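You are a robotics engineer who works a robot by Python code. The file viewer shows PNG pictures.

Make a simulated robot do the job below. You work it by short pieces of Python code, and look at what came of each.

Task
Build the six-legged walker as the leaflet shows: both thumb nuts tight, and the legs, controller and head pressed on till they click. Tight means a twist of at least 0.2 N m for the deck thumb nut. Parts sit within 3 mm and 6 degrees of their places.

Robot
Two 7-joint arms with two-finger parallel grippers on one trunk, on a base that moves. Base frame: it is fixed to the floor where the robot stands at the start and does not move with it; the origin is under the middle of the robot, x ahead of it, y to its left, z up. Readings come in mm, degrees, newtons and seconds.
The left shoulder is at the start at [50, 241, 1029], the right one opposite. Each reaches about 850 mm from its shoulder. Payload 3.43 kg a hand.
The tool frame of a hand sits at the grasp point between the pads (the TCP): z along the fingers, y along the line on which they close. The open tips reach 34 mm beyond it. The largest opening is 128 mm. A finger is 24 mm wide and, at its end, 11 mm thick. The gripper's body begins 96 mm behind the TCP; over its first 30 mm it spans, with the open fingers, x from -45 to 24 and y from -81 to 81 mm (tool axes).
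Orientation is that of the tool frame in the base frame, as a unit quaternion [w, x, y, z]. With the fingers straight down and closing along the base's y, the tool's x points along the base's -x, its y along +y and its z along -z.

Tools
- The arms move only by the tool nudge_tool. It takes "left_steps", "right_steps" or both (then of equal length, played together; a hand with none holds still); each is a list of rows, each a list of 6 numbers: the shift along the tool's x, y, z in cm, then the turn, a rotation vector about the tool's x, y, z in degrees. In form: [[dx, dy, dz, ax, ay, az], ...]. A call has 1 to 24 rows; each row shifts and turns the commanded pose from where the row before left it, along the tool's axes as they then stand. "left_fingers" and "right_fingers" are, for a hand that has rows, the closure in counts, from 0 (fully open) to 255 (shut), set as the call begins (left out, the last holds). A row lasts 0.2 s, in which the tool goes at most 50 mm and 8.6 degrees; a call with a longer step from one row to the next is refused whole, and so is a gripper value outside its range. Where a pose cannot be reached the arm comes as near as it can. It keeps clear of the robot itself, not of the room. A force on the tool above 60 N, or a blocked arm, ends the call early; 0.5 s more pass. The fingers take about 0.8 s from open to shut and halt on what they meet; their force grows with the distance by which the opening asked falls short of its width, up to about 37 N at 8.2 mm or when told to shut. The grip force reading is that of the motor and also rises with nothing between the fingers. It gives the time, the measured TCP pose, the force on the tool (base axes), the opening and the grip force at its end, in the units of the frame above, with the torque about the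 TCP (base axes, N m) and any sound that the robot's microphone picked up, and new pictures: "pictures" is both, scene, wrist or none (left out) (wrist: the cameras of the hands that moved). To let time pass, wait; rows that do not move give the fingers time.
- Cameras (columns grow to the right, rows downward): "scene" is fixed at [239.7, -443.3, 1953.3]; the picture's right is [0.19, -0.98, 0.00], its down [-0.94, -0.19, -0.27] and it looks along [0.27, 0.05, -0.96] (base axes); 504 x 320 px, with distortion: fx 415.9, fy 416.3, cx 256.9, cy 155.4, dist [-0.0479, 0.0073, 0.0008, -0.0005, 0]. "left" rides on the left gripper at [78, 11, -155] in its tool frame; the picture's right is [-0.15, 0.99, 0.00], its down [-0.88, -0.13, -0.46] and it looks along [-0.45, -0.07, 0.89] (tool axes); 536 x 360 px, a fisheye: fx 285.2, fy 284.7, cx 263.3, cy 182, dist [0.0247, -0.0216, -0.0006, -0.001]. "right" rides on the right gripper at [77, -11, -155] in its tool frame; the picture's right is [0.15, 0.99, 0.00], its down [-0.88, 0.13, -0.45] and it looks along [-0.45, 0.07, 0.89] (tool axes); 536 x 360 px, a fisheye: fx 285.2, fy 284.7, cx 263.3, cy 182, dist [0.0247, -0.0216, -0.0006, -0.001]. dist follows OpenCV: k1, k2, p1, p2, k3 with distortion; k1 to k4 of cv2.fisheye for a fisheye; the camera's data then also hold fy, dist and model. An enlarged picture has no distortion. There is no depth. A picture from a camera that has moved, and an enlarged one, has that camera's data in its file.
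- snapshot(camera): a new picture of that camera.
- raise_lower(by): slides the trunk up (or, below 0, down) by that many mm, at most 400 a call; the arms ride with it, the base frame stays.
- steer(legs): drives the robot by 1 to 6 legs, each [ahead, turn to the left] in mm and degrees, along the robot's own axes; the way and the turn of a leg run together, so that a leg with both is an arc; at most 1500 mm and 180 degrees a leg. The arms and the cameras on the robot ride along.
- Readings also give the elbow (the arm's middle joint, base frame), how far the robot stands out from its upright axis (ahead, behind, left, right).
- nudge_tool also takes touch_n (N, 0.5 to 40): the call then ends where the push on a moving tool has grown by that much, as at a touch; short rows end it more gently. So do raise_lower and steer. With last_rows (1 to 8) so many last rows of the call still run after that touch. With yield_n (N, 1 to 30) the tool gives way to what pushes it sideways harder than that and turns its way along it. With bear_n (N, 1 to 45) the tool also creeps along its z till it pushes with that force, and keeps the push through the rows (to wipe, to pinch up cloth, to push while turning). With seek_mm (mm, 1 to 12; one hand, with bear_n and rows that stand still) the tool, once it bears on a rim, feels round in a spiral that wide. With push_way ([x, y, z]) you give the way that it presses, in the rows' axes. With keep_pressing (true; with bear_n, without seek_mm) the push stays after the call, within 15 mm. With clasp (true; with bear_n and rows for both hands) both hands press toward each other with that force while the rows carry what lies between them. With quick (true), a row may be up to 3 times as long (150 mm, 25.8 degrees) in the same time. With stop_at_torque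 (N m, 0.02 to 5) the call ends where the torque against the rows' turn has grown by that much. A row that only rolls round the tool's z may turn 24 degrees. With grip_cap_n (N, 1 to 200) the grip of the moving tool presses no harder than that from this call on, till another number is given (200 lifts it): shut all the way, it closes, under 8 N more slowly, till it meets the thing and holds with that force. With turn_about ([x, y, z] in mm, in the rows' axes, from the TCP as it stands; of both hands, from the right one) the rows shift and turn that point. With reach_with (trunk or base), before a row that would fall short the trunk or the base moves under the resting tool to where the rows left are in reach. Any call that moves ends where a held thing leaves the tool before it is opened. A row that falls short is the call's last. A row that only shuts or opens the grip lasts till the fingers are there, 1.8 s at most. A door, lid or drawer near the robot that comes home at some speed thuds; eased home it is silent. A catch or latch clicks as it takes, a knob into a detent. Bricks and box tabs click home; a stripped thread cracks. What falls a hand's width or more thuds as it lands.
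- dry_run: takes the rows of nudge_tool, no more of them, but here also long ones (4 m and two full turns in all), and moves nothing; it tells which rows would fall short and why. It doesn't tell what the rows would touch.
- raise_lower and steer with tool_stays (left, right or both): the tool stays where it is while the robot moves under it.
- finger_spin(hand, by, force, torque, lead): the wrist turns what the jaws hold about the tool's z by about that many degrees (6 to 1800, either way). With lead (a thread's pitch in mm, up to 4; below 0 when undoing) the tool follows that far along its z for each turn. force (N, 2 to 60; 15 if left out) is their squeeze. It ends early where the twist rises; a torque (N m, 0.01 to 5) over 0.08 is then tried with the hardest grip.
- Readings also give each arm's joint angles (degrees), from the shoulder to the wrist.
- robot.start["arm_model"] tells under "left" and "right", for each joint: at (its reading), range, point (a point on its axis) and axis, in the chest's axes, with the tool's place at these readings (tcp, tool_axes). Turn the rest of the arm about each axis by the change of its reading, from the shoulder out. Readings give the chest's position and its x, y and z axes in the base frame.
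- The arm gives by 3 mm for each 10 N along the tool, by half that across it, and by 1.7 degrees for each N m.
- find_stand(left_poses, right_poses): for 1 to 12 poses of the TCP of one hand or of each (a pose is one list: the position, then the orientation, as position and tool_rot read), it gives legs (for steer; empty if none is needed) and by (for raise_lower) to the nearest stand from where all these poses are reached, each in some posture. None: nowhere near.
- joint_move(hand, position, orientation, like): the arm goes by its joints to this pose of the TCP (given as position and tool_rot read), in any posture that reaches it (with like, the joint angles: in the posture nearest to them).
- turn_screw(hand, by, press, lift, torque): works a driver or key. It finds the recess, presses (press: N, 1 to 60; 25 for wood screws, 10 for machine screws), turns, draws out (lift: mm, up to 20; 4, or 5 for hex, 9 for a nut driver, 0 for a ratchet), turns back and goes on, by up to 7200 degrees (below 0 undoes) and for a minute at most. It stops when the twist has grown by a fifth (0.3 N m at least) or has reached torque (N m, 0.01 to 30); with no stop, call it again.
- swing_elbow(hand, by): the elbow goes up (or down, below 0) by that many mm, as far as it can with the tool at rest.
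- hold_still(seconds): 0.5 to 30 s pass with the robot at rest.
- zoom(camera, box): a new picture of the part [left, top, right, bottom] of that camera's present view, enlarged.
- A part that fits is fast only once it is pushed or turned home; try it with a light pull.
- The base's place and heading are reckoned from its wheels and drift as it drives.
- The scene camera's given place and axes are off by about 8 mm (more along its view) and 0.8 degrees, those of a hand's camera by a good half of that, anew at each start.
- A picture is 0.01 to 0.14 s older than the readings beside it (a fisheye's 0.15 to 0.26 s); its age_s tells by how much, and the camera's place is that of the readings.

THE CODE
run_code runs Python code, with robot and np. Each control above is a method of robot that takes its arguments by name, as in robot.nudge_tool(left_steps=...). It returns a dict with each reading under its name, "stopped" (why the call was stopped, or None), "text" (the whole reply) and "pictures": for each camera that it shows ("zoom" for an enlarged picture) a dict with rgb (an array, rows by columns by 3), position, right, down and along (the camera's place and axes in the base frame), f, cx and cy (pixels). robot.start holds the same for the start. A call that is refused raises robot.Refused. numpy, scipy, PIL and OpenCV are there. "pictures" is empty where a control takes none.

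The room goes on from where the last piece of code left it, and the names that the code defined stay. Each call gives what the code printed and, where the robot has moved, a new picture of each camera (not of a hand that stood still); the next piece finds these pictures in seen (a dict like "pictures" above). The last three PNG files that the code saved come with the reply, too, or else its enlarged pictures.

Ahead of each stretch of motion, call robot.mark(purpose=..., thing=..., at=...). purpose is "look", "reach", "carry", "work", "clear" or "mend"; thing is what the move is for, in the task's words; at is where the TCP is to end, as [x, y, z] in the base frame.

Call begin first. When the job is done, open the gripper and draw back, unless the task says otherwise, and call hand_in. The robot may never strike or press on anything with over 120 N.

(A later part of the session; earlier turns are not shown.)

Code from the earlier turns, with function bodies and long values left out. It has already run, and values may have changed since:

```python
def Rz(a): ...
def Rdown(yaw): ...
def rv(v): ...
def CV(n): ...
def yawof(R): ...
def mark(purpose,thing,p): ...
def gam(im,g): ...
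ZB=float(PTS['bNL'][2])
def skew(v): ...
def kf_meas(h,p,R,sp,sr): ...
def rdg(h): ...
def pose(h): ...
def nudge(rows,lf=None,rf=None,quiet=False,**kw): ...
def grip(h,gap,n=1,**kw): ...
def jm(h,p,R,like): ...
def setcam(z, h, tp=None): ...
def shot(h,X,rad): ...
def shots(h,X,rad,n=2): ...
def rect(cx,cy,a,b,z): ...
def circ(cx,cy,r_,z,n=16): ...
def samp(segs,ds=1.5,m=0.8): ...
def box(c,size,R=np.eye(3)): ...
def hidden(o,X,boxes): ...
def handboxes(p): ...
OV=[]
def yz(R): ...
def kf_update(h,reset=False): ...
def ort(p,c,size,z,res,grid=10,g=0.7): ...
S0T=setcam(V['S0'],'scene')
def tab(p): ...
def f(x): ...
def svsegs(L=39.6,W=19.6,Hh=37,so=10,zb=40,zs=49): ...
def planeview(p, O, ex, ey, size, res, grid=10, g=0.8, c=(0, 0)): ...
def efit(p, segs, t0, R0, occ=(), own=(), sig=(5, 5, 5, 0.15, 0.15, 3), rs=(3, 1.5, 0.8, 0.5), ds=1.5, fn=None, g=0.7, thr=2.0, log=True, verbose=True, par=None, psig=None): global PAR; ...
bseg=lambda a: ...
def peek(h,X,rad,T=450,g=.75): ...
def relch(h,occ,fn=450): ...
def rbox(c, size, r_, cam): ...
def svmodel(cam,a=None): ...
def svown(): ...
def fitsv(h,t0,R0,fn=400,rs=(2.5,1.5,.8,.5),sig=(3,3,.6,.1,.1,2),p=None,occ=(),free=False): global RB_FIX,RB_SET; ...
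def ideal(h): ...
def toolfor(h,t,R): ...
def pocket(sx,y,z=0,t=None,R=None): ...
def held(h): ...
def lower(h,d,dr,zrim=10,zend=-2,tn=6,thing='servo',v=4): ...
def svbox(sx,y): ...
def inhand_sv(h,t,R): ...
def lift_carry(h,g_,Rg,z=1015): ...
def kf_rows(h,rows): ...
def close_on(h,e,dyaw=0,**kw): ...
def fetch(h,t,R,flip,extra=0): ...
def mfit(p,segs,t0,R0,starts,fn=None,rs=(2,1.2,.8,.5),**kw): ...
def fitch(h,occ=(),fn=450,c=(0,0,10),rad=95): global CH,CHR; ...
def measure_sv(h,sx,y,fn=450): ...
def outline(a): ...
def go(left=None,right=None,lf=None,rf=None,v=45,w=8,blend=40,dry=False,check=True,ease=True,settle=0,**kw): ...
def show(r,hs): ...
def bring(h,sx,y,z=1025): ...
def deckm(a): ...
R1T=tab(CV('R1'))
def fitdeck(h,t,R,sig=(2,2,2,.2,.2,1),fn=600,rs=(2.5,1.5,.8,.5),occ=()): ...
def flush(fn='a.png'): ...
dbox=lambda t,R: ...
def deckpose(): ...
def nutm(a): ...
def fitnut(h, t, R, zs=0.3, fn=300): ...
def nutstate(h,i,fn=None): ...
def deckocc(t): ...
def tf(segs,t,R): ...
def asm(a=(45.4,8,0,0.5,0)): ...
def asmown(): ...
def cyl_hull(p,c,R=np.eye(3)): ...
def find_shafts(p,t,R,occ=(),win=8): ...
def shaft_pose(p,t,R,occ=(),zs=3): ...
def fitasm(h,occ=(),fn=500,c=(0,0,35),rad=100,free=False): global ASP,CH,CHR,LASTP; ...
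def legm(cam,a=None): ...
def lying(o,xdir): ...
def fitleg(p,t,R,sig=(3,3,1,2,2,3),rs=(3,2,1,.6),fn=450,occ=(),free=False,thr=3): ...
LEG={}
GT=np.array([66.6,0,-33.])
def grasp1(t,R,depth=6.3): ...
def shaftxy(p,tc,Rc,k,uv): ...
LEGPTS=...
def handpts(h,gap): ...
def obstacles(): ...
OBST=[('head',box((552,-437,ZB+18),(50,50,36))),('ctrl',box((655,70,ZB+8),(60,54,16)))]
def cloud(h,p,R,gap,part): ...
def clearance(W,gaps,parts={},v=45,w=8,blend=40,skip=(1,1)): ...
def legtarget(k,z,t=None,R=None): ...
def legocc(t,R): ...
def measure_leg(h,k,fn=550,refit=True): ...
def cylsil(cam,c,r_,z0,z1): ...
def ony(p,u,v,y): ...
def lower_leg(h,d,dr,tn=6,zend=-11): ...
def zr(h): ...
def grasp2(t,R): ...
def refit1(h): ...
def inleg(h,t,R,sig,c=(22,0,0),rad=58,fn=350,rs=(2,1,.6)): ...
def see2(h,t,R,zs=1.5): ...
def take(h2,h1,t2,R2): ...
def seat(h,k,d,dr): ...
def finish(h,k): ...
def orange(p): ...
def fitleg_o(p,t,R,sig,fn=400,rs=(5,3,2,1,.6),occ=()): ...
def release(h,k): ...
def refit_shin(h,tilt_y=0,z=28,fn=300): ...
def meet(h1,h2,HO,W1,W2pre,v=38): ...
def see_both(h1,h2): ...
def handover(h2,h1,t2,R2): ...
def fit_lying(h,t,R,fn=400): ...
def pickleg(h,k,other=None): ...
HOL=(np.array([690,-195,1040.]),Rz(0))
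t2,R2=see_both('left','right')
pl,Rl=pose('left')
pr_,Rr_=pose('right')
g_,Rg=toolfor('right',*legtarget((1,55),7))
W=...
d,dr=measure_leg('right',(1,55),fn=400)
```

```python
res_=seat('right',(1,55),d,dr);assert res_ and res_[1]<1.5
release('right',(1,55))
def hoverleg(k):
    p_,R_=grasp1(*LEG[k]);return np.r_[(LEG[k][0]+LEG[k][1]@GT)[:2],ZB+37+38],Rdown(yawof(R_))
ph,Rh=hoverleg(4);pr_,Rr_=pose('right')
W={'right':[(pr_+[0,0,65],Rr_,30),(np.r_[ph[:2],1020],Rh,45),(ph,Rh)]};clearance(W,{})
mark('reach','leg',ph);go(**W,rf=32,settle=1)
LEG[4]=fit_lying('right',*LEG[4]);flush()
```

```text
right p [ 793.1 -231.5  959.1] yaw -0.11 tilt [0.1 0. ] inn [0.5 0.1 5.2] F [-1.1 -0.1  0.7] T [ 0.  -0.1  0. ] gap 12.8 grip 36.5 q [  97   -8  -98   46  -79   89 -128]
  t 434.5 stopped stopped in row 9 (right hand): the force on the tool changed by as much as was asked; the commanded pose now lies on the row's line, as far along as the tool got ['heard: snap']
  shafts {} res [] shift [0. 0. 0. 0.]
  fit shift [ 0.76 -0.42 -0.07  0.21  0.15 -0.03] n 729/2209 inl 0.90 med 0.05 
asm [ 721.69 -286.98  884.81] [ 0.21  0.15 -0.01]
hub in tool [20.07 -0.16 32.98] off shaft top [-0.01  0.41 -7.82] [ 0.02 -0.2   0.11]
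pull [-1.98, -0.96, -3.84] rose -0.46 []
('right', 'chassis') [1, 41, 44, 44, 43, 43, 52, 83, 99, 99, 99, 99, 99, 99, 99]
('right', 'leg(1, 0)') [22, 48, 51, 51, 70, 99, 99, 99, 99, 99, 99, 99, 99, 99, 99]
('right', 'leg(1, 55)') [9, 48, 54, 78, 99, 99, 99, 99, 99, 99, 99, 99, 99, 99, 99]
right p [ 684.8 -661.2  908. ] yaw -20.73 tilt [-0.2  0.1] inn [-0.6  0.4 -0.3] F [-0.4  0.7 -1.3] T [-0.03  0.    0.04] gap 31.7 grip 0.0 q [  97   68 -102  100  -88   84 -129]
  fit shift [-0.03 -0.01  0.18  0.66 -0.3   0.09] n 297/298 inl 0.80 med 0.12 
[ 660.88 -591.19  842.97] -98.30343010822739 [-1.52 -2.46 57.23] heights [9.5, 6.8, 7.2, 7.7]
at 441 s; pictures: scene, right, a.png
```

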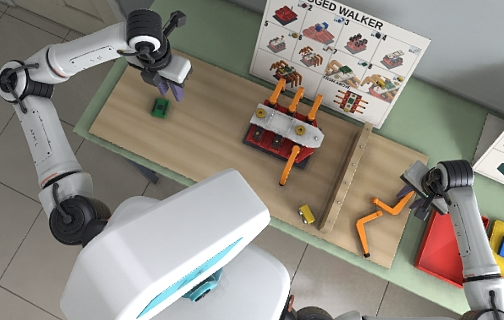

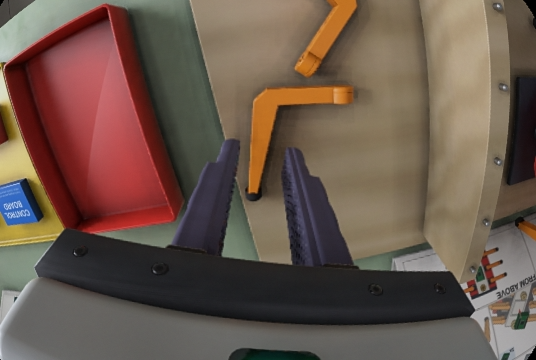

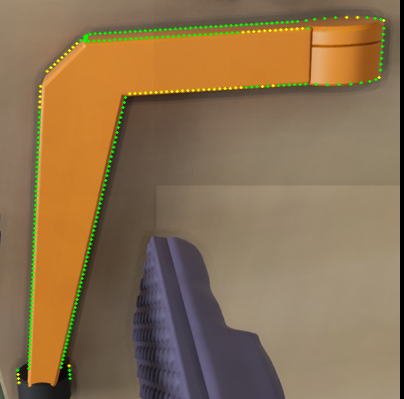

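```python
OBST.append(('tray',box((640,-900,850),(320,340,70))))
pickleg('right',4)
pl,Rl=pose('left');pr_,Rr_=pose('right')
HOR=(np.array([690,-340,1045.]),Rz(180))
W,g_=meet('right','left',HOR,[(pr_+[0,0,150],Rr_,50)],[(pl+[20,-120,45],Rl,40)],v=38);go(**W,v=38,dry=True);flush()
```

```text
right p [ 683.1 -662.   870.7] yaw -20.93 tilt [-0.1 -0.1] inn [-1.5 -0.4  1.6] F [-0.2 -0.3  0.7] T [-0.05  0.02 -0.01] gap 31.7 grip 0.1 q [  93   68 -103  100  -91   80 -128]
  fit shift [-0.59 -0.31 -0.43  0.23 -0.09  0.31] n 298/298 inl 0.77 med 0.11 
shin in tool [-0.61  0.33 30.82]
right p [ 683.  -662.1  870.9] yaw -20.89 tilt [-0.1 -0.1] inn [-0.2 -0.1  0.6] F [-0.6  0.7  1. ] T [0.01 0.   0.03] gap 15.5 grip 37.3 q [  92   68 -103  100  -91   80 -128]
  fit shift [ 1.26 -0.01  0.53  0.58 -0.17 -0.46] n 255/319 inl 0.70 med 0.13 
shin in tool [-0.71  0.06 29.12] [-0.61  0.05  0.46]
('right', 'board') [19, 56, 94, 99, 99, 99, 99, 99, 99, 99, 99, 99, 99, 99, 99, 99, 99, 99, 99]
('right', 'rack') [77, 77, 77, 81, 81, 82, 84, 79, 64, 45, 31, 27, 31, 44, 63, 57, 42, 31, 26]
('right', 'chassis') [99, 99, 99, 99, 99, 99, 99, 99, 99, 99, 96, 80, 62, 38, 22, 24, 30, 35, 37]
('right', 'leg(-1, -55)') [99, 99, 99, 99, 99, 99, 99, 99, 99, 99, 99, 99, 99, 83, 59, 37, 22, 24, 25]
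hands [99, 99, 99, 99, 99, 99, 99, 99, 99, 99, 99, 99, 99, 80, 59, 53, 39, 25, 20]
19 rows; every row is in reach
at 442 s; pictures: scene, right, a.png
```

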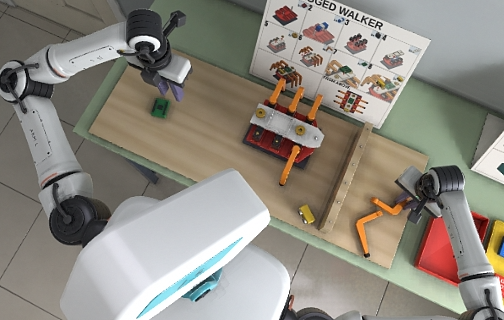

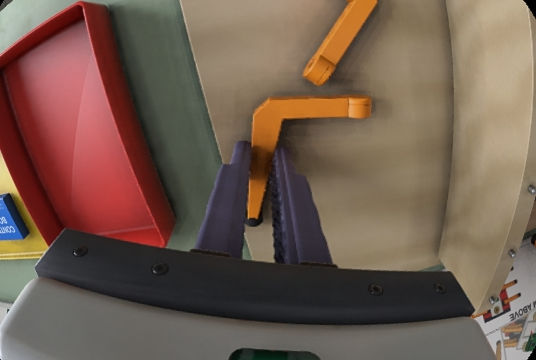

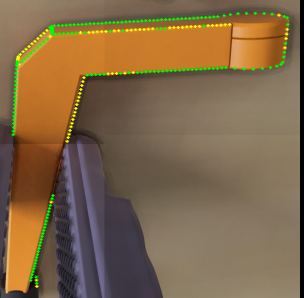

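```python
W,g_=meet('right','left',HOR,[(pr_+[0,0,175],Rr_,50)],[(pl+[20,-120,45],Rl,40)],v=38)
mark('carry','leg',g_);go(**W,v=38,settle=2)
t2,R2=see_both('right','left');flush()
```

```text
('right', 'board') [18, 55, 93, 99, 99, 99, 99, 99, 99, 99, 99, 99, 99, 99, 99, 99, 99, 99, 99, 99]
('right', 'rack') [77, 77, 77, 86, 98, 99, 99, 99, 90, 71, 54, 41, 37, 40, 50, 67, 60, 43, 32, 26]
('right', 'chassis') [99, 99, 99, 99, 99, 99, 99, 99, 99, 99, 99, 99, 84, 62, 39, 24, 27, 32, 35, 37]
('right', 'leg(-1, -55)') [99, 99, 99, 99, 99, 99, 99, 99, 99, 99, 99, 99, 99, 99, 83, 60, 38, 24, 24, 25]
hands [99, 99, 99, 99, 99, 99, 99, 99, 99, 99, 99, 99, 99, 99, 72, 53, 49, 36, 24, 20]
left p [ 669.1 -340.5 1110.8] yaw 179.99 tilt [-0.  -0.1] inn [ 0.2 -0.7  0.9] F [ 0.5 -0.6  0.3] T [0.01 0.02 0.02] gap 30.0 grip 0.1 q [115  -1 -88  70 -66  99  75]
right p [ 623.3 -368.4 1012.6] yaw -89.37 tilt [-0.6 57.3] inn [-0.6  0.9 -0. ] F [ 0.1 -0.1 -0.1] T [-0.01  0.02  0.02] gap 15.4 grip 36.9 q [  72   68  -96  111    2   48 -103]
  fit shift [ 0.    0.23 -0.    0.06  0.06 -0.05] n 255/319 inl 0.73 med 0.16 
by holder [ 689.5  -338.98 1044.9 ] [-0.03  0.07  0.  ] 179.98430077350494
  fit shift [ 0.   -0.02  0.04 -0.04 -0.03 -0.03] n 201/274 inl 0.94 med 0.11 
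by taker [ 689.98 -337.96 1044.95] [-0.4   0.02  0.  ] 179.1101304534132
at 447 s; pictures: scene, right, left, a.png
```

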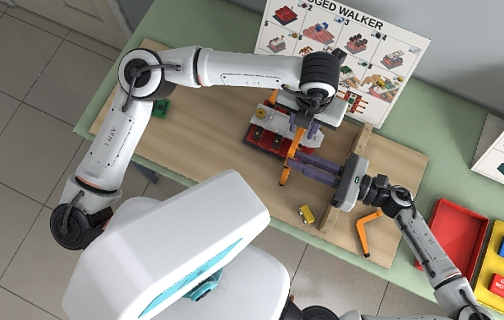

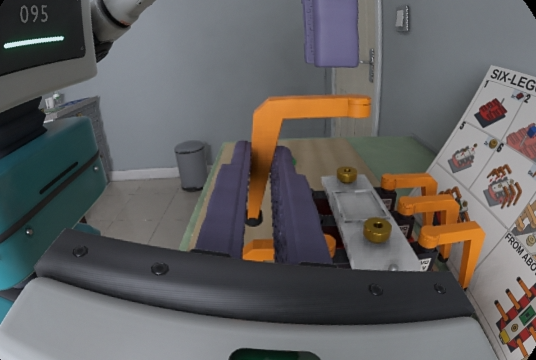

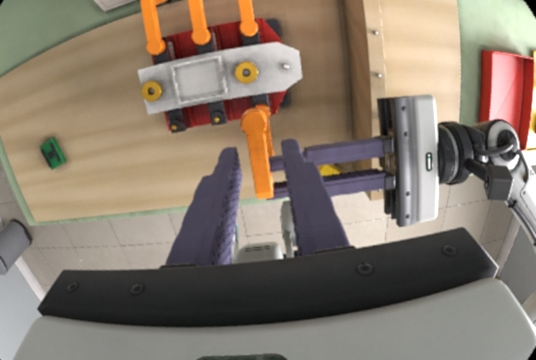

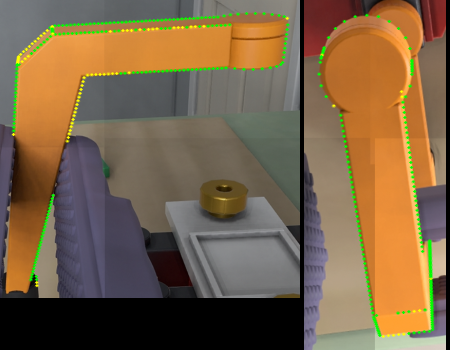

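```python
handover('left','right',t2,R2)
pl,Rl=pose('left');pr_,Rr_=pose('right')
g_,Rg=toolfor('left',*legtarget((-1,0),7));ph,Rh=hoverleg(5)
W={'left':[(pl+[0,25,0],Rl,10),(np.r_[g_[:2],1072],Rg,15),(g_,Rg)],'right':[(pr_+[0,-70,12],Rr_,30),(np.r_[ph[:2],1040],Rh,50),(ph,Rh)]}
clearance(W,{},{'left':LEGPTS},v=38);go(**W,v=38,dry=True);flush()
```

```text
left p [ 669.6 -337.2 1077.5] yaw 179.11 tilt [ 0. -0.] inn [ 1.2  0.4 -0.8] F [-0.7  0.4  0.4] T [ 0.02 -0.04 -0.02] gap 30.0 grip 0.1 q [112   0 -90  75 -68  96  75]
  fit shift [ 0.13 -0.02 -0.17  0.03 -0.09  0.35] n 206/274 inl 0.84 med 0.08 
seen [ 0.13 -0.02 -0.17] 0.34708368848575333
in tool [20.52  0.46 32.8 ] 0.3450355082110548
left p [ 669.8 -337.4 1077.4] yaw 179.14 tilt [ 0. -0.] inn [ 0.7  0.7 -0.4] F [0.1 0.7 0. ] T [-0.04 -0.01  0.04] gap 12.8 grip 36.6 q [112   0 -90  75 -68  96  75]
right p [ 623.2 -368.4 1012.6] yaw -89.37 tilt [-0.6 57.3] inn [-0.2 -0.1 -0. ] F [-0.7  0.2  0.2] T [ 0.02 -0.03 -0.03] gap 36.0 grip 0.0 q [  72   68  -96  111    2   48 -104]
  fit shift [-0.4  -0.05 -0.03 -0.01 -0.01 -0.01] n 70/274 inl 0.80 med 0.10 
in tool [20.12  0.06 32.83] [-0.01  0.01  0.01]
('left', 'board') [99, 99, 99, 99, 99, 99, 99, 99, 98, 89, 80, 71, 62, 53, 44, 34, 28, 25]
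('left', 'chassis') [36, 36, 37, 40, 44, 48, 51, 51, 51, 50, 46, 40, 31, 22, 13, 4, 0, 0]
('left', 'leg(-1, -55)') [24, 24, 26, 29, 33, 37, 38, 37, 37, 37, 37, 37, 37, 37, 34, 30, 28, 28]
hands [17, 51, 87, 99, 99, 99, 99, 99, 99, 99, 99, 99, 99, 99, 99, 99, 99, 99]
18 rows; every row is in reach
at 450 s; pictures: scene, right, left, a.png
```

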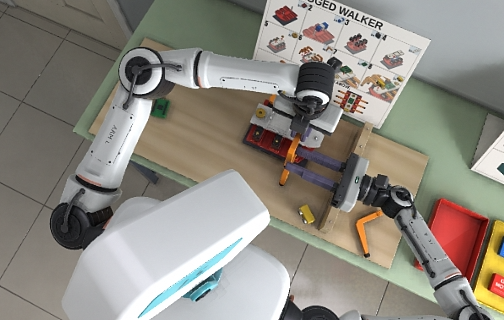

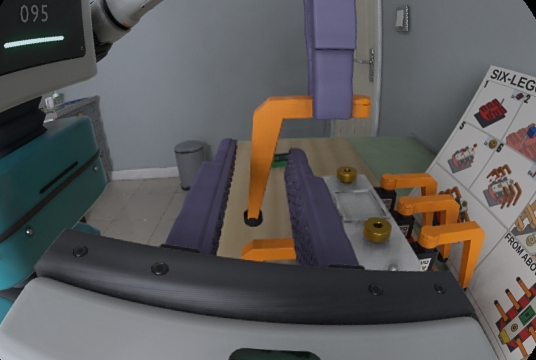

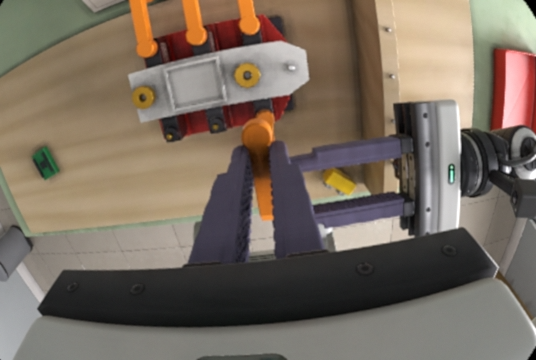

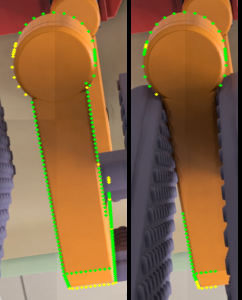

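```python
mark('carry','leg',g_);go(**W,v=38,rf=32,settle=3)
d,dr=measure_leg('left',(-1,0),fn=400)
LEG[5]=fit_lying('right',*LEG[5],fn=300);flush()
```

```text
left p [ 650.6 -286.8  974.2] yaw -179.99 tilt [ 0. -0.] inn [-0.7 -0.3  1. ] F [ 0.3  1.  -1. ] T [ 0.01 -0.02  0.  ] gap 12.7 grip 36.7 q [104  12 -97  96 -77  85  83]
right p [ 551.5 -594.3  907.4] yaw -145.83 tilt [0.1 0.1] inn [-0.6  0.4 -1.2] F [-0.7 -0.6 -0.4] T [-0.01  0.01  0.  ] gap 32.3 grip 0.0 q [ 79  82 -83 134 -94  88  18]
  fit shift [ 0.11  0.   -0.   -0.   -0.01 -0.02] n 68/274 inl 0.85 med 0.06 
  shafts {(-1, 55): 0.99} res [ 0. -0.] shift [ 0.14  0.68  0.11 -0.05]
  fit shift [ 0.38  0.31 -1.32  0.23  0.12 -0.06] n 827/2209 inl 0.89 med 0.07 
asm [ 722.21 -285.99  883.6 ] [ 0.23  0.12 -0.12]
hub in tool [20.23  0.06 32.84] off shaft top [-0.89 -1.04  8.71] [-0.03 -0.06  0.1 ]
  fit shift [-0.1   0.01 -0.81  0.21 -0.29  0.12] n 300/319 inl 0.88 med 0.05 
[ 621.83 -615.55  841.24] 137.08569044002917 [-2.32 -0.95 57.24] heights [8.1, 6.9, 5.4, 3.5]
at 454 s; pictures: scene, right, left, a.png
```

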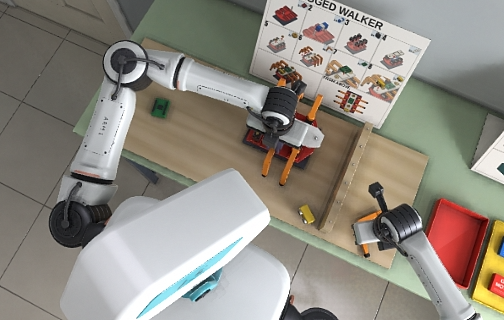

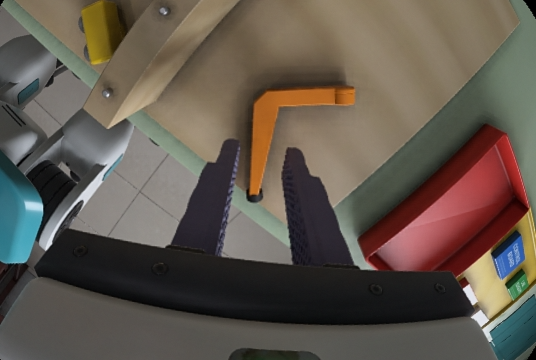

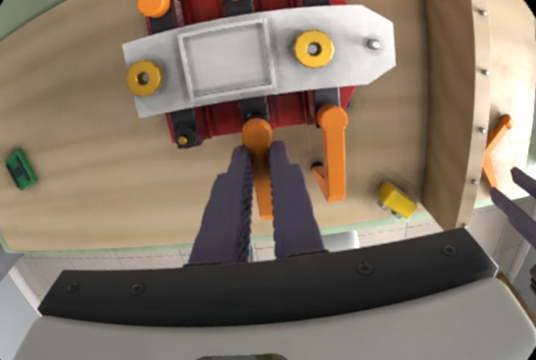

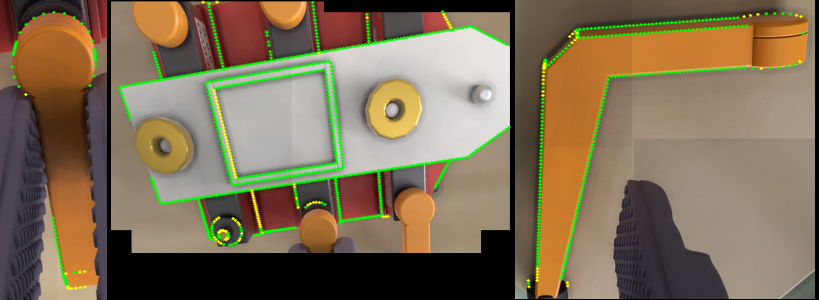

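```python
res_=seat('left',(-1,0),d,dr);assert res_ and res_[1]<1.5
release('left',(-1,0))
pickleg('right',5,'left')
pl,Rl=pose('left');pr_,Rr_=pose('right')
HOR=(np.array([690,-325,1050.]),Rz(180))
W,g_=meet('right','left',HOR,[(pr_+[15,0,180],Rr_,50)],[(pl+[10,0,150],Rl,20)],v=38);go(**W,v=38,dry=True);flush()
```

```text
left p [ 652.  -286.1  959.6] yaw 180.00 tilt [-0.1  0. ] inn [ 0.5 -0.3  7. ] F [ 0.4 -0.3  1.7] T [-0.02 -0.   -0.03] gap 12.7 grip 37.0 q [102  12 -98  95 -78  84  83]
  t 456.4 stopped stopped in row 10 (left hand): the force on the tool changed by as much as was asked; the commanded pose now lies on the row's line, as far along as the tool got ['heard: snap']
  shafts {(-1, 55): 0.99} res [-0. -0.] shift [-0.36 -0.04  0.05  0.02]
  fit shift [ 0.83 -0.07 -0.22  0.15 -0.03 -0.01] n 801/2209 inl 0.88 med 0.06 
asm [ 722.68 -286.1   883.43] [ 0.15 -0.03 -0.1 ]
hub in tool [20.23  0.06 32.84] off shaft top [ 0.13 -0.24 -5.71] [-0.01  0.07  0.07]
pull [0.31, -0.56, -0.16] rose -1.14 []
left p [ 651.  -286.5 1005.4] yaw -180.00 tilt [ 0. -0.] inn [-1.  -0.4  1.2] F [-0.4 -0.7 -0.5] T [ 0.01  0.04 -0.02] gap 29.6 grip 0.1 q [106  12 -94  94 -74  88  82]
right p [ 550.4 -594.4  869.8] yaw -145.34 tilt [0.  0.1] inn [-0.5 -0.1 -0.1] F [-0.4 -0.5  1.3] T [-0.   -0.03 -0.01] gap 32.3 grip 0.1 q [  74   81  -86  133 -100   83   18]
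  fit shift [ 0.66  0.21 -0.59 -0.41 -0.31 -0.05] n 312/319 inl 0.81 med 0.11 
shin in tool [ 0.91  0.37 32.2 ]
right p [ 550.3 -594.5  869.8] yaw -145.36 tilt [0.1 0.1] inn [-0.1 -0.4  0.2] F [ 0.1 -0.3  0.5] T [-0.02 -0.04  0.01] gap 14.8 grip 36.9 q [  74   81  -86  134 -100   83   18]
  fit shift [ 0.13 -0.39 -0.11  0.98 -1.74 -0.41] n 246/319 inl 0.84 med 0.13 
shin in tool [ 0.33  0.07 30.91] [-0.18  1.99  0.41]
('right', 'board') [13, 50, 86, 99, 99, 99, 99, 99, 99, 99, 99, 99, 99, 99, 99, 99, 99, 99]
('right', 'leg(-1, -55)') [99, 99, 99, 99, 99, 99, 99, 99, 99, 99, 99, 97, 73, 51, 34, 29, 31, 31]
hands [99, 99, 99, 99, 99, 99, 99, 99, 99, 99, 99, 99, 91, 73, 52, 34, 23, 20]
18 rows; every row is in reach
at 462 s; pictures: scene, right, left, a.png
```

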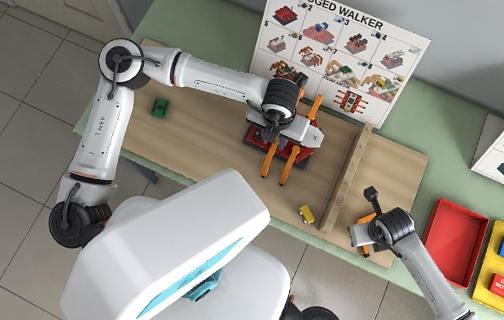

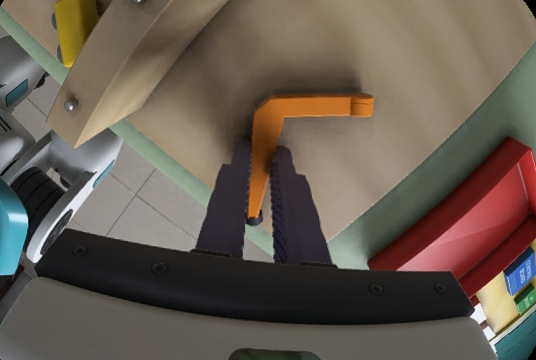

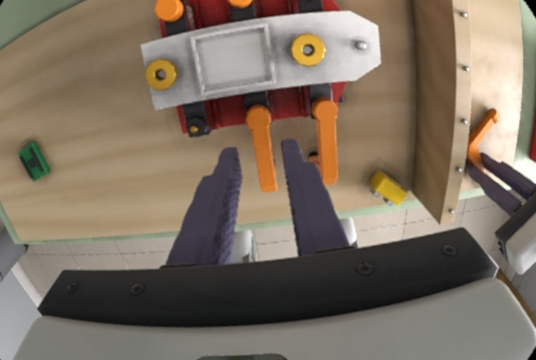

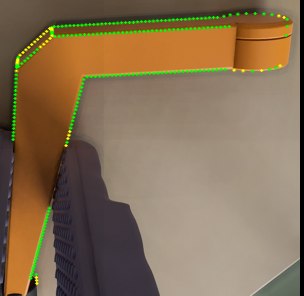

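```python
mark('carry','leg',g_);go(**W,v=38,settle=2)
t2,R2=see_both('right','left');flush()
```

```text
left p [ 670.2 -325.  1114.4] yaw 179.99 tilt [-0.  0.] inn [ 2. -0. -1.] F [ 0.7  0.5 -1.5] T [0. 0. 0.] gap 29.6 grip 0.0 q [115   2 -88  73 -67 100  75]
right p [ 624.  -355.2 1019.3] yaw -89.92 tilt [-0.5 57.3] inn [0.5 0.9 2. ] F [ 0.6 -0.5  0.3] T [-0.04 -0.03  0.  ] gap 14.7 grip 36.9 q [ 56  66 -75 113 -11  45 -90]
  fit shift [ 0.33 -0.1   0.28 -0.03  0.14 -0.04] n 247/319 inl 0.79 med 0.10 
by holder [ 690.84 -324.65 1051.85] [ 0.08  0.2  -0.  ] 179.82849930300944
  fit shift [ 0.09 -0.07  0.33 -0.43 -0.01  0.06] n 203/274 inl 0.95 med 0.09 
by taker [ 691.87 -324.54 1052.58] [-1.82  0.18  0.  ] 179.88432634455452
at 466 s; pictures: scene, right, left, a.png
```

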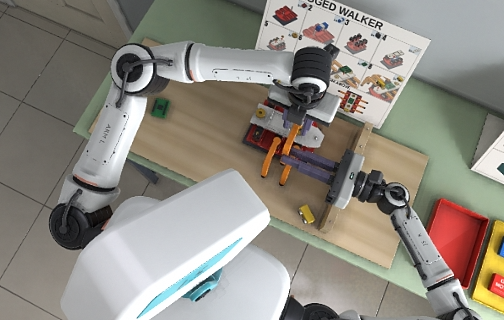

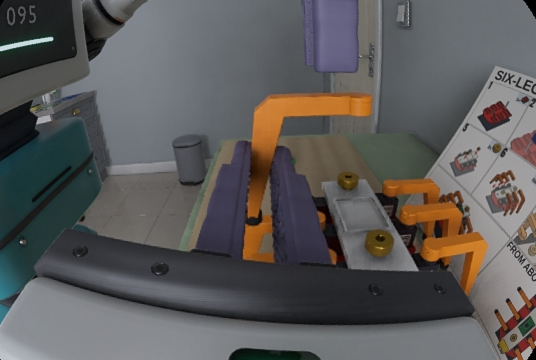

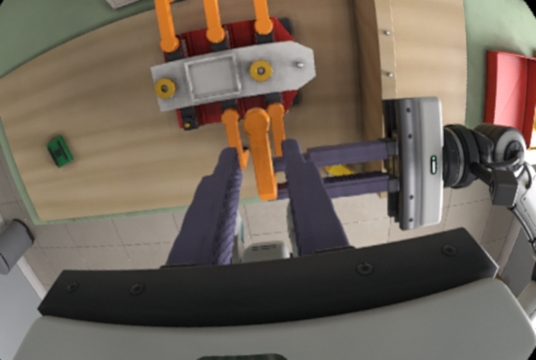

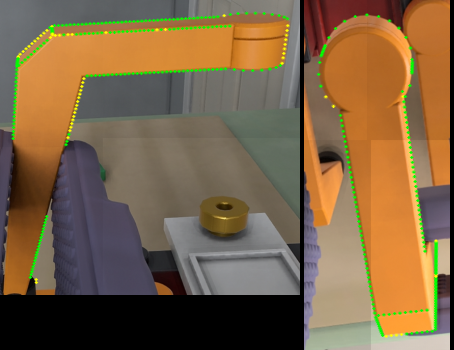

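```python
handover('left','right',t2,R2);OV.clear()
L1T=tab(CV('L1'))
for qv in(S0T,L1T,R1T): OV.append(ort(qv,(548,-445),(75,85),ZB+33,6,g=.9))
flush()
```

```text
left p [ 670.8 -323.1 1085.1] yaw 179.91 tilt [-0.  0.] inn [-0.5  0.8  0.6] F [-0.9  0.5 -0.2] T [ 0.01  0.   -0.01] gap 29.6 grip 0.1 q [112   3 -89  77 -69  97  76]
  fit shift [ 0.29 -0.1  -0.04 -0.03 -0.06  0.02] n 198/274 inl 0.85 med 0.07 
seen [ 0.29 -0.1  -0.04] 0.01864691326193224
in tool [21.4   1.52 33.33] -0.008290514374920122
left p [ 670.9 -324.5 1085.2] yaw 179.94 tilt [ 0. -0.] inn [0.4 0.4 0.2] F [0.2 0.9 0.6] T [-0.07 -0.02  0.01] gap 12.8 grip 37.1 q [112   3 -89  77 -69  97  76]
right p [ 624.  -355.2 1019.5] yaw -89.93 tilt [-0.4 57.3] inn [0.  0.1 0.4] F [0.7 0.1 0.6] T [-0.03  0.    0.02] gap 35.8 grip 0.1 q [ 55  66 -75 113 -11  45 -91]
  fit shift [-0.84 -0.12 -0.04 -0.02 -0.01 -0.26] n 69/274 inl 0.77 med 0.12 
in tool [20.56  0.12 33.37] [-0.02  0.01  0.26]
at 469 s; pictures: scene, right, left, a.png
```

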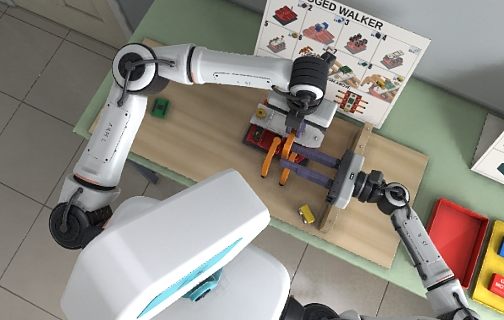

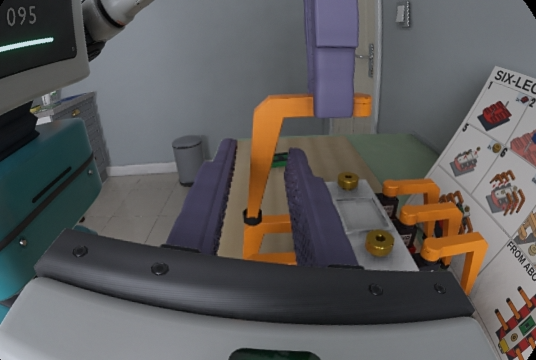

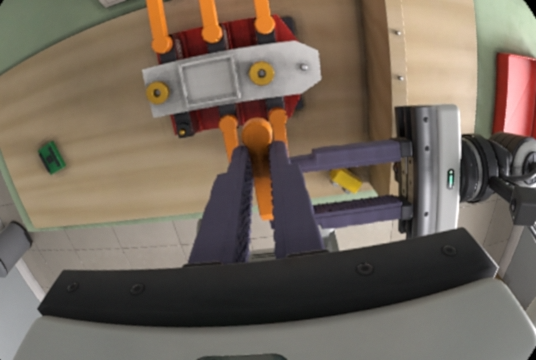

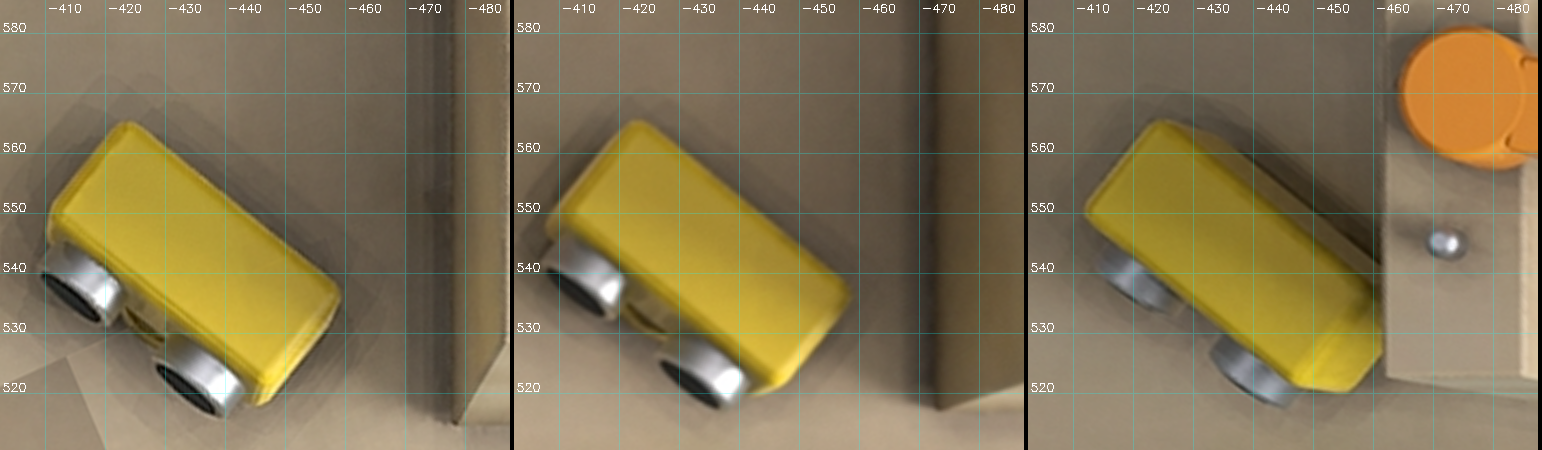

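```python
pl,Rl=pose('left');pr_,Rr_=pose('right')
g_,Rg=toolfor('left',*legtarget((-1,55),7))
HD=(np.array([543.2,-435.3,ZB]),Rz(140.3));ph=HD[0]+[0,0,34+95];Rh=Rdown(140.3)
W={'left':[(pl+[0,25,0],Rl,10),(np.r_[g_[:2],1078],Rg,25),(g_,Rg)],'right':[(pr_+[0,-70,12],Rr_,30),(np.r_[ph[:2]+[10,-25],1030],Rh,35),(ph,Rh)]}
clearance(W,{'right':54},{'left':LEGPTS},v=38)
mark('carry','leg',g_);go(**W,v=38,rf=54,settle=3)
d,dr=measure_leg('left',(-1,55),fn=400)
qh=shot('right',HD[0]+[0,0,22],45);OV.append(gam(qh['rgb'],.8));flush()
```

```text
('left', 'board') [99, 99, 99, 99, 99, 99, 99, 99, 99, 99, 99, 99, 99, 90, 81, 71, 62, 52, 43, 33, 26, 24]
('left', 'chassis') [41, 41, 41, 42, 44, 46, 47, 49, 51, 52, 51, 51, 52, 51, 47, 42, 33, 24, 14, 5, 0, 0]
('left', 'leg(-1, 0)') [36, 33, 33, 32, 31, 30, 29, 31, 34, 37, 37, 37, 37, 37, 37, 37, 37, 37, 35, 30, 28, 27]
('right', 'rack') [40, 45, 54, 61, 68, 76, 79, 78, 72, 67, 63, 60, 59, 58, 58, 60, 62, 64, 62, 39, 14, 9]
hands [23, 50, 78, 92, 99, 99, 99, 99, 99, 99, 99, 99, 99, 99, 98, 92, 83, 76, 65, 56, 51, 51]
DRY: right hand would fall short: row 10, 11, 12, 13, 14, 15, 16 (row 10: joint 4 at its end (1 is at the shoulder); short by 3.0 mm and 3.0 degrees; another posture of the arm reaches the last pose; with reach_with the robot looks for a place from which the rows are in reach)
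Traceback (most recent call last):
  File "code127", line 6, in <module>
    mark('carry','leg',g_);go(**W,v=38,rf=54,settle=3)
                           ~~^^^^^^^^^^^^^^^^^^^^^^^^^
  File "code66", line 12, in go
    if 'every row is in reach' not in t: print('DRY:',t);raise RuntimeError('would fall short')
                                                         ^^^^^^^^^^^^^^^^^^^^^^^^^^^^^^^^^^^^^^
RuntimeError: would fall short
at 469 s; pictures: scene
```

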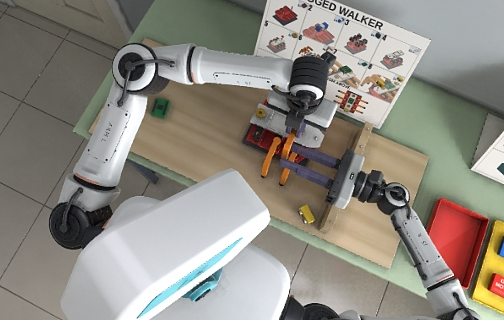

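```python
W['right']=[(pr_+[0,-70,12],Rr_,30),((625,-480,1020),Rdown(165),50),(ph+[5,0,35],Rh,15),(ph,Rh)]
clearance(W,{'right':54},{'left':LEGPTS},v=38)
mark('carry','leg',g_);go(**W,v=38,rf=54,settle=3)
d,dr=measure_leg('left',(-1,55),fn=400)
qh=shot('right',HD[0]+[0,0,22],45);OV.append(gam(qh['rgb'],.8));flush()
```

```text
('left', 'board') [99, 99, 99, 99, 99, 99, 99, 99, 99, 99, 99, 99, 99, 90, 81, 71, 62, 52, 43, 33, 26, 24]
('left', 'chassis') [41, 41, 41, 42, 44, 46, 47, 49, 51, 52, 51, 51, 52, 51, 47, 42, 33, 24, 14, 5, 0, 0]
('left', 'leg(-1, 0)') [36, 33, 33, 32, 31, 30, 29, 31, 34, 37, 37, 37, 37, 37, 37, 37, 37, 37, 35, 30, 28, 27]
('right', 'rack') [40, 45, 57, 68, 79, 79, 75, 67, 60, 55, 52, 51, 52, 53, 54, 56, 56, 54, 47, 39, 16, 9]
hands [23, 51, 80, 93, 99, 99, 99, 99, 99, 99, 99, 99, 99, 97, 89, 81, 69, 58, 49, 47, 48, 51]
left p [ 650.5 -230.5  972.7] yaw -179.92 tilt [0. 0.] inn [-0.6  0.9 -0.1] F [0.1 0.8 0.3] T [ 0.01  0.   -0.02] gap 12.7 grip 37.1 q [104  22 -97 103 -78  85  81]
right p [ 543.9 -436.1  960.1] yaw 140.37 tilt [ 0. -0.] inn [ 0.6 -0.6 -1.3] F [ 0.6 -0.2  0.3] T [ 0.01 -0.01 -0.02] gap 53.6 grip 0.0 q [ 90  48 -82 136 -84  96 127]
  fit shift [-0.01 -0.03 -0.   -0.01 -0.   -0.04] n 67/274 inl 0.87 med 0.08 
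  shafts {} res [] shift [0. 0. 0. 0.]
  fit shift [-0.42 -0.09  0.81  0.16 -0.05  0.11] n 755/2209 inl 0.89 med 0.06 
asm [ 722.26 -286.19  884.24] [ 0.16 -0.05  0.01]
hub in tool [20.55  0.15 33.37] off shaft top [0.01 0.6  5.94] [-0.01 -0.01 -0.22]
at 474 s; pictures: scene, right, left, a.png
```

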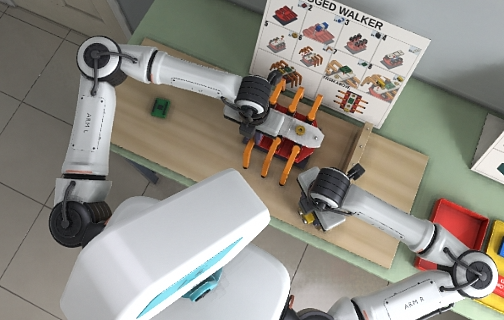

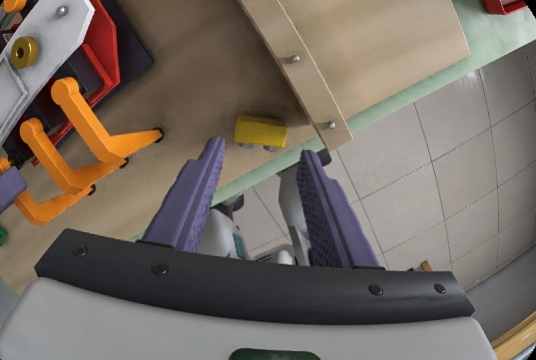

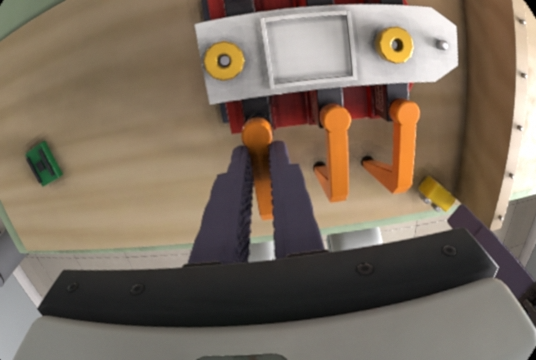

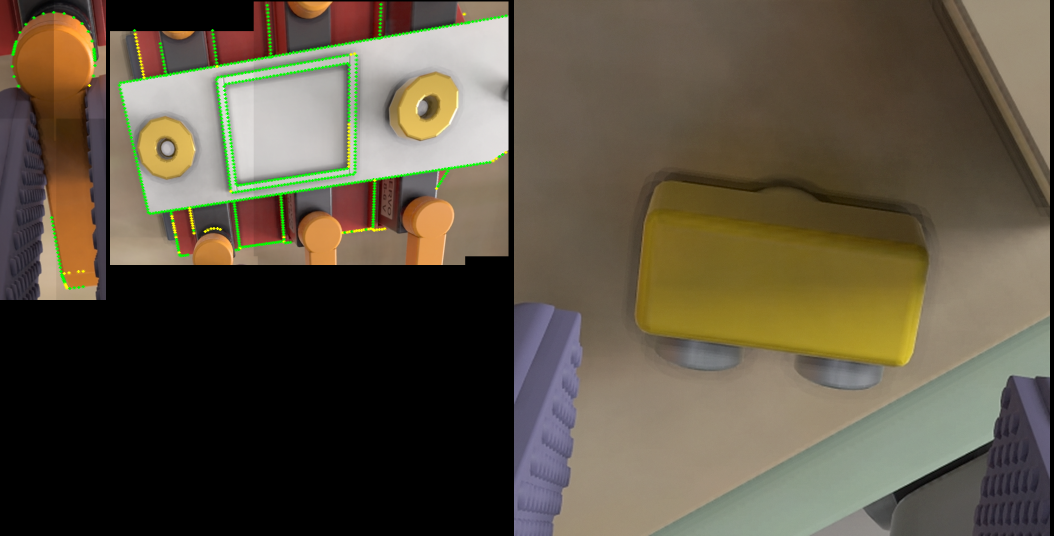

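```python
import inspect
print(d,dr)
print(pose('left'))
res_=seat('left',(-1,55),d,dr)
print(res_)
flush()
```

```text
[0.01 0.6  5.94] [-0.01 -0.01 -0.22]
(array([ 650.49, -230.47,  972.66]), array([[ 1.,  0.,  0.],
       [ 0., -1.,  0.],
       [ 0., -0., -1.]]))
left p [ 649.7 -232.   960.2] yaw -179.88 tilt [-0.   0.1] inn [-0.7 -0.8  6.5] F [0.2 0.4 1.2] T [ 0.09 -0.05 -0.03] gap 12.7 grip 36.7 q [102  21 -98 103 -80  84  81]
  t 476.7 stopped stopped in row 9 (left hand): the force on the tool changed by as much as was asked; the commanded pose now lies on the row's line, as far along as the tool got ['heard: snap']
  shafts {} res [] shift [0. 0. 0. 0.]
  fit shift [-0.62 -0.42 -0.43  0.12 -0.1   0.02] n 741/2209 inl 0.94 med 0.06 
asm [ 721.64 -286.61  883.81] [ 0.12 -0.1   0.02]
hub in tool [20.55  0.15 33.37] off shaft top [-0.09 -0.47 -6.01] [ 0.06 -0.01 -0.2 ]
pull [0.41, -0.23, -0.63] rose -0.01 ['heard: pop']
([0.41, -0.23, -0.63], np.float64(-0.012460002449529384))
at 479 s; pictures: scene, left, a.png
```

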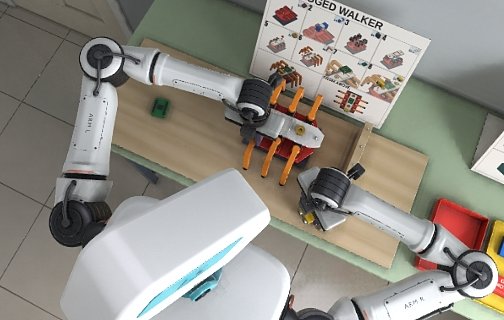

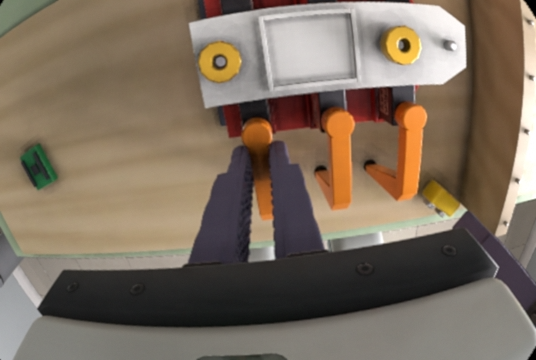

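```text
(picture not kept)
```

```python
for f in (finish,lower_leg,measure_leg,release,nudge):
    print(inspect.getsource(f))
print(pose('left'))
d,dr=measure_leg('left',(-1,55),fn='a.png',refit=False)
flush()
```

```text
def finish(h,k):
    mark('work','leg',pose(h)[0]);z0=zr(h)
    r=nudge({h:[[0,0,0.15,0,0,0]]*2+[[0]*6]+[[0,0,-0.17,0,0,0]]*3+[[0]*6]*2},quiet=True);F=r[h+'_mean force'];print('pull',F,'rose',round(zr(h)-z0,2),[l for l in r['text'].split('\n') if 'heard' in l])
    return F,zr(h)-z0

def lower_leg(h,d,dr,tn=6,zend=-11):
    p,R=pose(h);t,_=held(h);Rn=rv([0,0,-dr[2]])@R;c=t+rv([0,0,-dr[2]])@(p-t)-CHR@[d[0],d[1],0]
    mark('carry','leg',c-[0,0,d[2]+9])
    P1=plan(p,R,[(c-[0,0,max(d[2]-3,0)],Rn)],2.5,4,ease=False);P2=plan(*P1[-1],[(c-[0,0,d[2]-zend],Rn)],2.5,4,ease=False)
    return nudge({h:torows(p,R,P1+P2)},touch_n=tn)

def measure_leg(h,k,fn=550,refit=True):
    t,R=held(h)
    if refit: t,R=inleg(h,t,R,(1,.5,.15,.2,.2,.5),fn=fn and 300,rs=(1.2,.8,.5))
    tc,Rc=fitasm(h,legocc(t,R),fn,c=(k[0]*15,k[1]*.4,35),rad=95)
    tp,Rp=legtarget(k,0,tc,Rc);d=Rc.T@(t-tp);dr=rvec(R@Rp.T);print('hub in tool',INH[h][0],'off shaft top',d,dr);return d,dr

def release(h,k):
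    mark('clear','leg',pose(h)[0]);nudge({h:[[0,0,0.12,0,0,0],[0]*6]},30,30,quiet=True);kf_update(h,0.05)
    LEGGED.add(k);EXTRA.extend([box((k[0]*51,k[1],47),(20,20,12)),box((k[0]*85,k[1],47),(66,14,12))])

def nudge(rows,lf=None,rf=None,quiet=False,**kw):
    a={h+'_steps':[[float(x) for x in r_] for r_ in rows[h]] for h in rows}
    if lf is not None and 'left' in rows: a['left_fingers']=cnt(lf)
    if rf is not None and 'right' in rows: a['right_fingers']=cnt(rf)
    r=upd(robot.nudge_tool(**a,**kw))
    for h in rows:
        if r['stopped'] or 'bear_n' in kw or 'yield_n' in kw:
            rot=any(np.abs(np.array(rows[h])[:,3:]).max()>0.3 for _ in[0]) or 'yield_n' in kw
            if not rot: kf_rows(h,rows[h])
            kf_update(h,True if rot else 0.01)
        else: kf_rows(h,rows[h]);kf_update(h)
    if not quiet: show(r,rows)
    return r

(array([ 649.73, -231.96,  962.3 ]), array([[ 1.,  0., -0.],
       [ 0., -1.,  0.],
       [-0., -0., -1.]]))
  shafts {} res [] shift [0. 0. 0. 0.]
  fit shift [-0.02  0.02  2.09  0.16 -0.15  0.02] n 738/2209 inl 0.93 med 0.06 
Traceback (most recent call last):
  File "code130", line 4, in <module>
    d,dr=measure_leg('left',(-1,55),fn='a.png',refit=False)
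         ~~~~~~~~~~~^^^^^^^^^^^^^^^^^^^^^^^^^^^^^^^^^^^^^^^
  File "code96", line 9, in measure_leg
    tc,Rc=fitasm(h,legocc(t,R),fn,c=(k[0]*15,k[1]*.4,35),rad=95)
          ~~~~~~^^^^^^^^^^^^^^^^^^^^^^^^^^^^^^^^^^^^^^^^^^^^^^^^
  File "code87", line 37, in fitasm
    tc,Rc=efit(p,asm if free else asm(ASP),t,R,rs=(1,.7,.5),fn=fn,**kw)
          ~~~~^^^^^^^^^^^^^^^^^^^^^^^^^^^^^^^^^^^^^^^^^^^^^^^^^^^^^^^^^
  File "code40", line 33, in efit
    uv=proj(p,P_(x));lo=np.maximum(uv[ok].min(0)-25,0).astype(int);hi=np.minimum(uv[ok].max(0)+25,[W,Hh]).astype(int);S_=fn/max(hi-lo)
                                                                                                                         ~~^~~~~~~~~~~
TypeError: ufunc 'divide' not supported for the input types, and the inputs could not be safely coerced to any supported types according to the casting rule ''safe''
at 479 s; pictures: 1153_zoom.png, 1154_zoom.png, 1155_zoom.png
```

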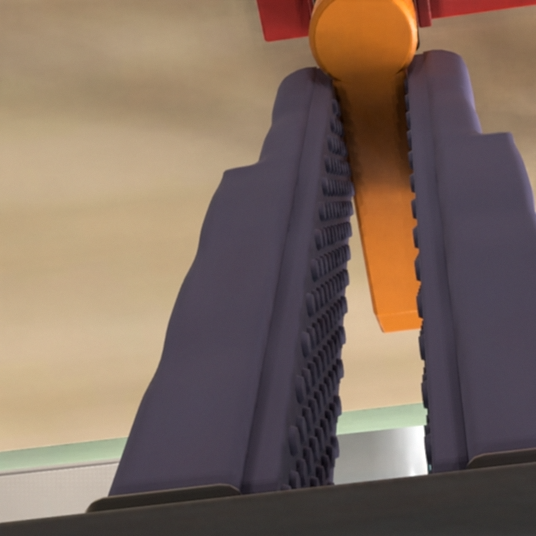

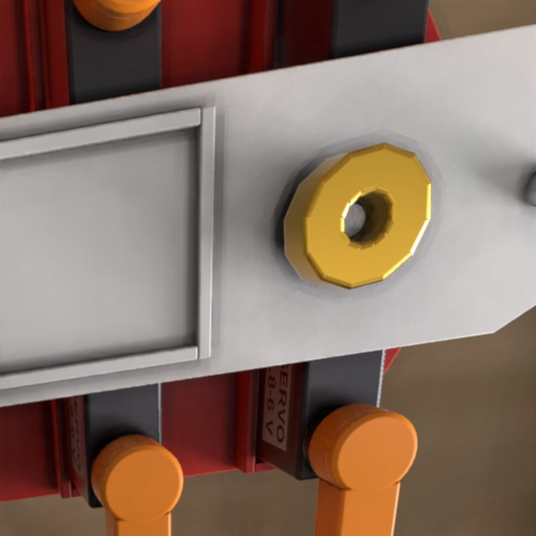

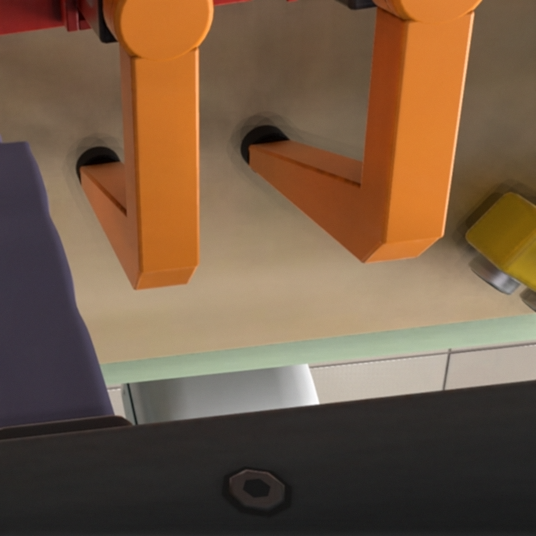

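```python
print(rdg('left'),zr('left'))
kf_update('left',True)
print(pose('left'))
d,dr=measure_leg('left',(-1,55),fn=600,refit=True)
r=robot.hold_still(seconds=0.5);print(r['text'])
flush()
```

```text
(array([ 650.47, -232.16,  960.4 ]), array([[ 1., -0., -0.],
       [-0., -1.,  0.],
       [-0., -0., -1.]])) 960.1832257270319
(array([ 650.43, -231.61,  960.19]), array([[ 1., -0., -0.],
       [-0., -1.,  0.],
       [-0., -0., -1.]]))
  fit shift [-0.01  0.02 -0.   -0.    0.01  0.06] n 66/211 inl 0.95 med 0.06 
  shafts {} res [] shift [0. 0. 0. 0.]
  fit shift [ 0.36  0.26 -0.3   0.25 -0.1  -0.18] n 741/2209 inl 0.93 med 0.06 
asm [ 722.   -286.35  883.51] [ 0.25 -0.1  -0.16]
hub in tool [20.53  0.13 33.37] off shaft top [-0.03 -0.42 -5.9 ] [ 0.18  0.16 -0.17]
clock: 479.4
left_position: [576.3, -383.1, 964.1]
left_tool_rot: [0.001, 0.992, -0.123, 0.001]
left_ft_force: [-0.6, 0.1, -0.1]
left_mean force: [-0.04, -0.22, 0.31]
left_wrist_torque: [0.01, -0.04, 0.01]
left_finger_gap: 12.7
left_gripper_force: 37.3
left_joint angles: [102.7, 21.6, -97.4, 103.2, -79.2, 84.8, 81.0]
left_elbow: [583.1, -85.3, 1225.3]
right_position: [422.4, -556.4, 959.6]
right_tool_rot: [0.0, 0.893, -0.449, 0.0]
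right_ft_force: [-0.3, 0.2, 0.4]
right_mean force: [0.06, 0.6, -0.04]
right_wrist_torque: [-0.02, -0.04, -0.01]
right_finger_gap: 53.6
right_gripper_force: 0.1
right_joint angles: [89.6, 48.0, -81.6, 135.5, -84.3, 95.9, 126.6]
right_elbow: [317.4, -834.1, 1163.1]
trunk travel left (down, up): [-334.0, 67.0]
robot x, y, heading: [166.4, -322.6, -14.6]
stands out: [509.0, 280.0, 393.0, 520.0]
chest position: [169.1, -322.8, 1162.8]
chest axes: [[0.9677, -0.2522, 0.0], [0.2522, 0.9677, 0.0], [0.0, 0.0, 1.0]]
at 479 s; pictures: scene, left, a.png
```

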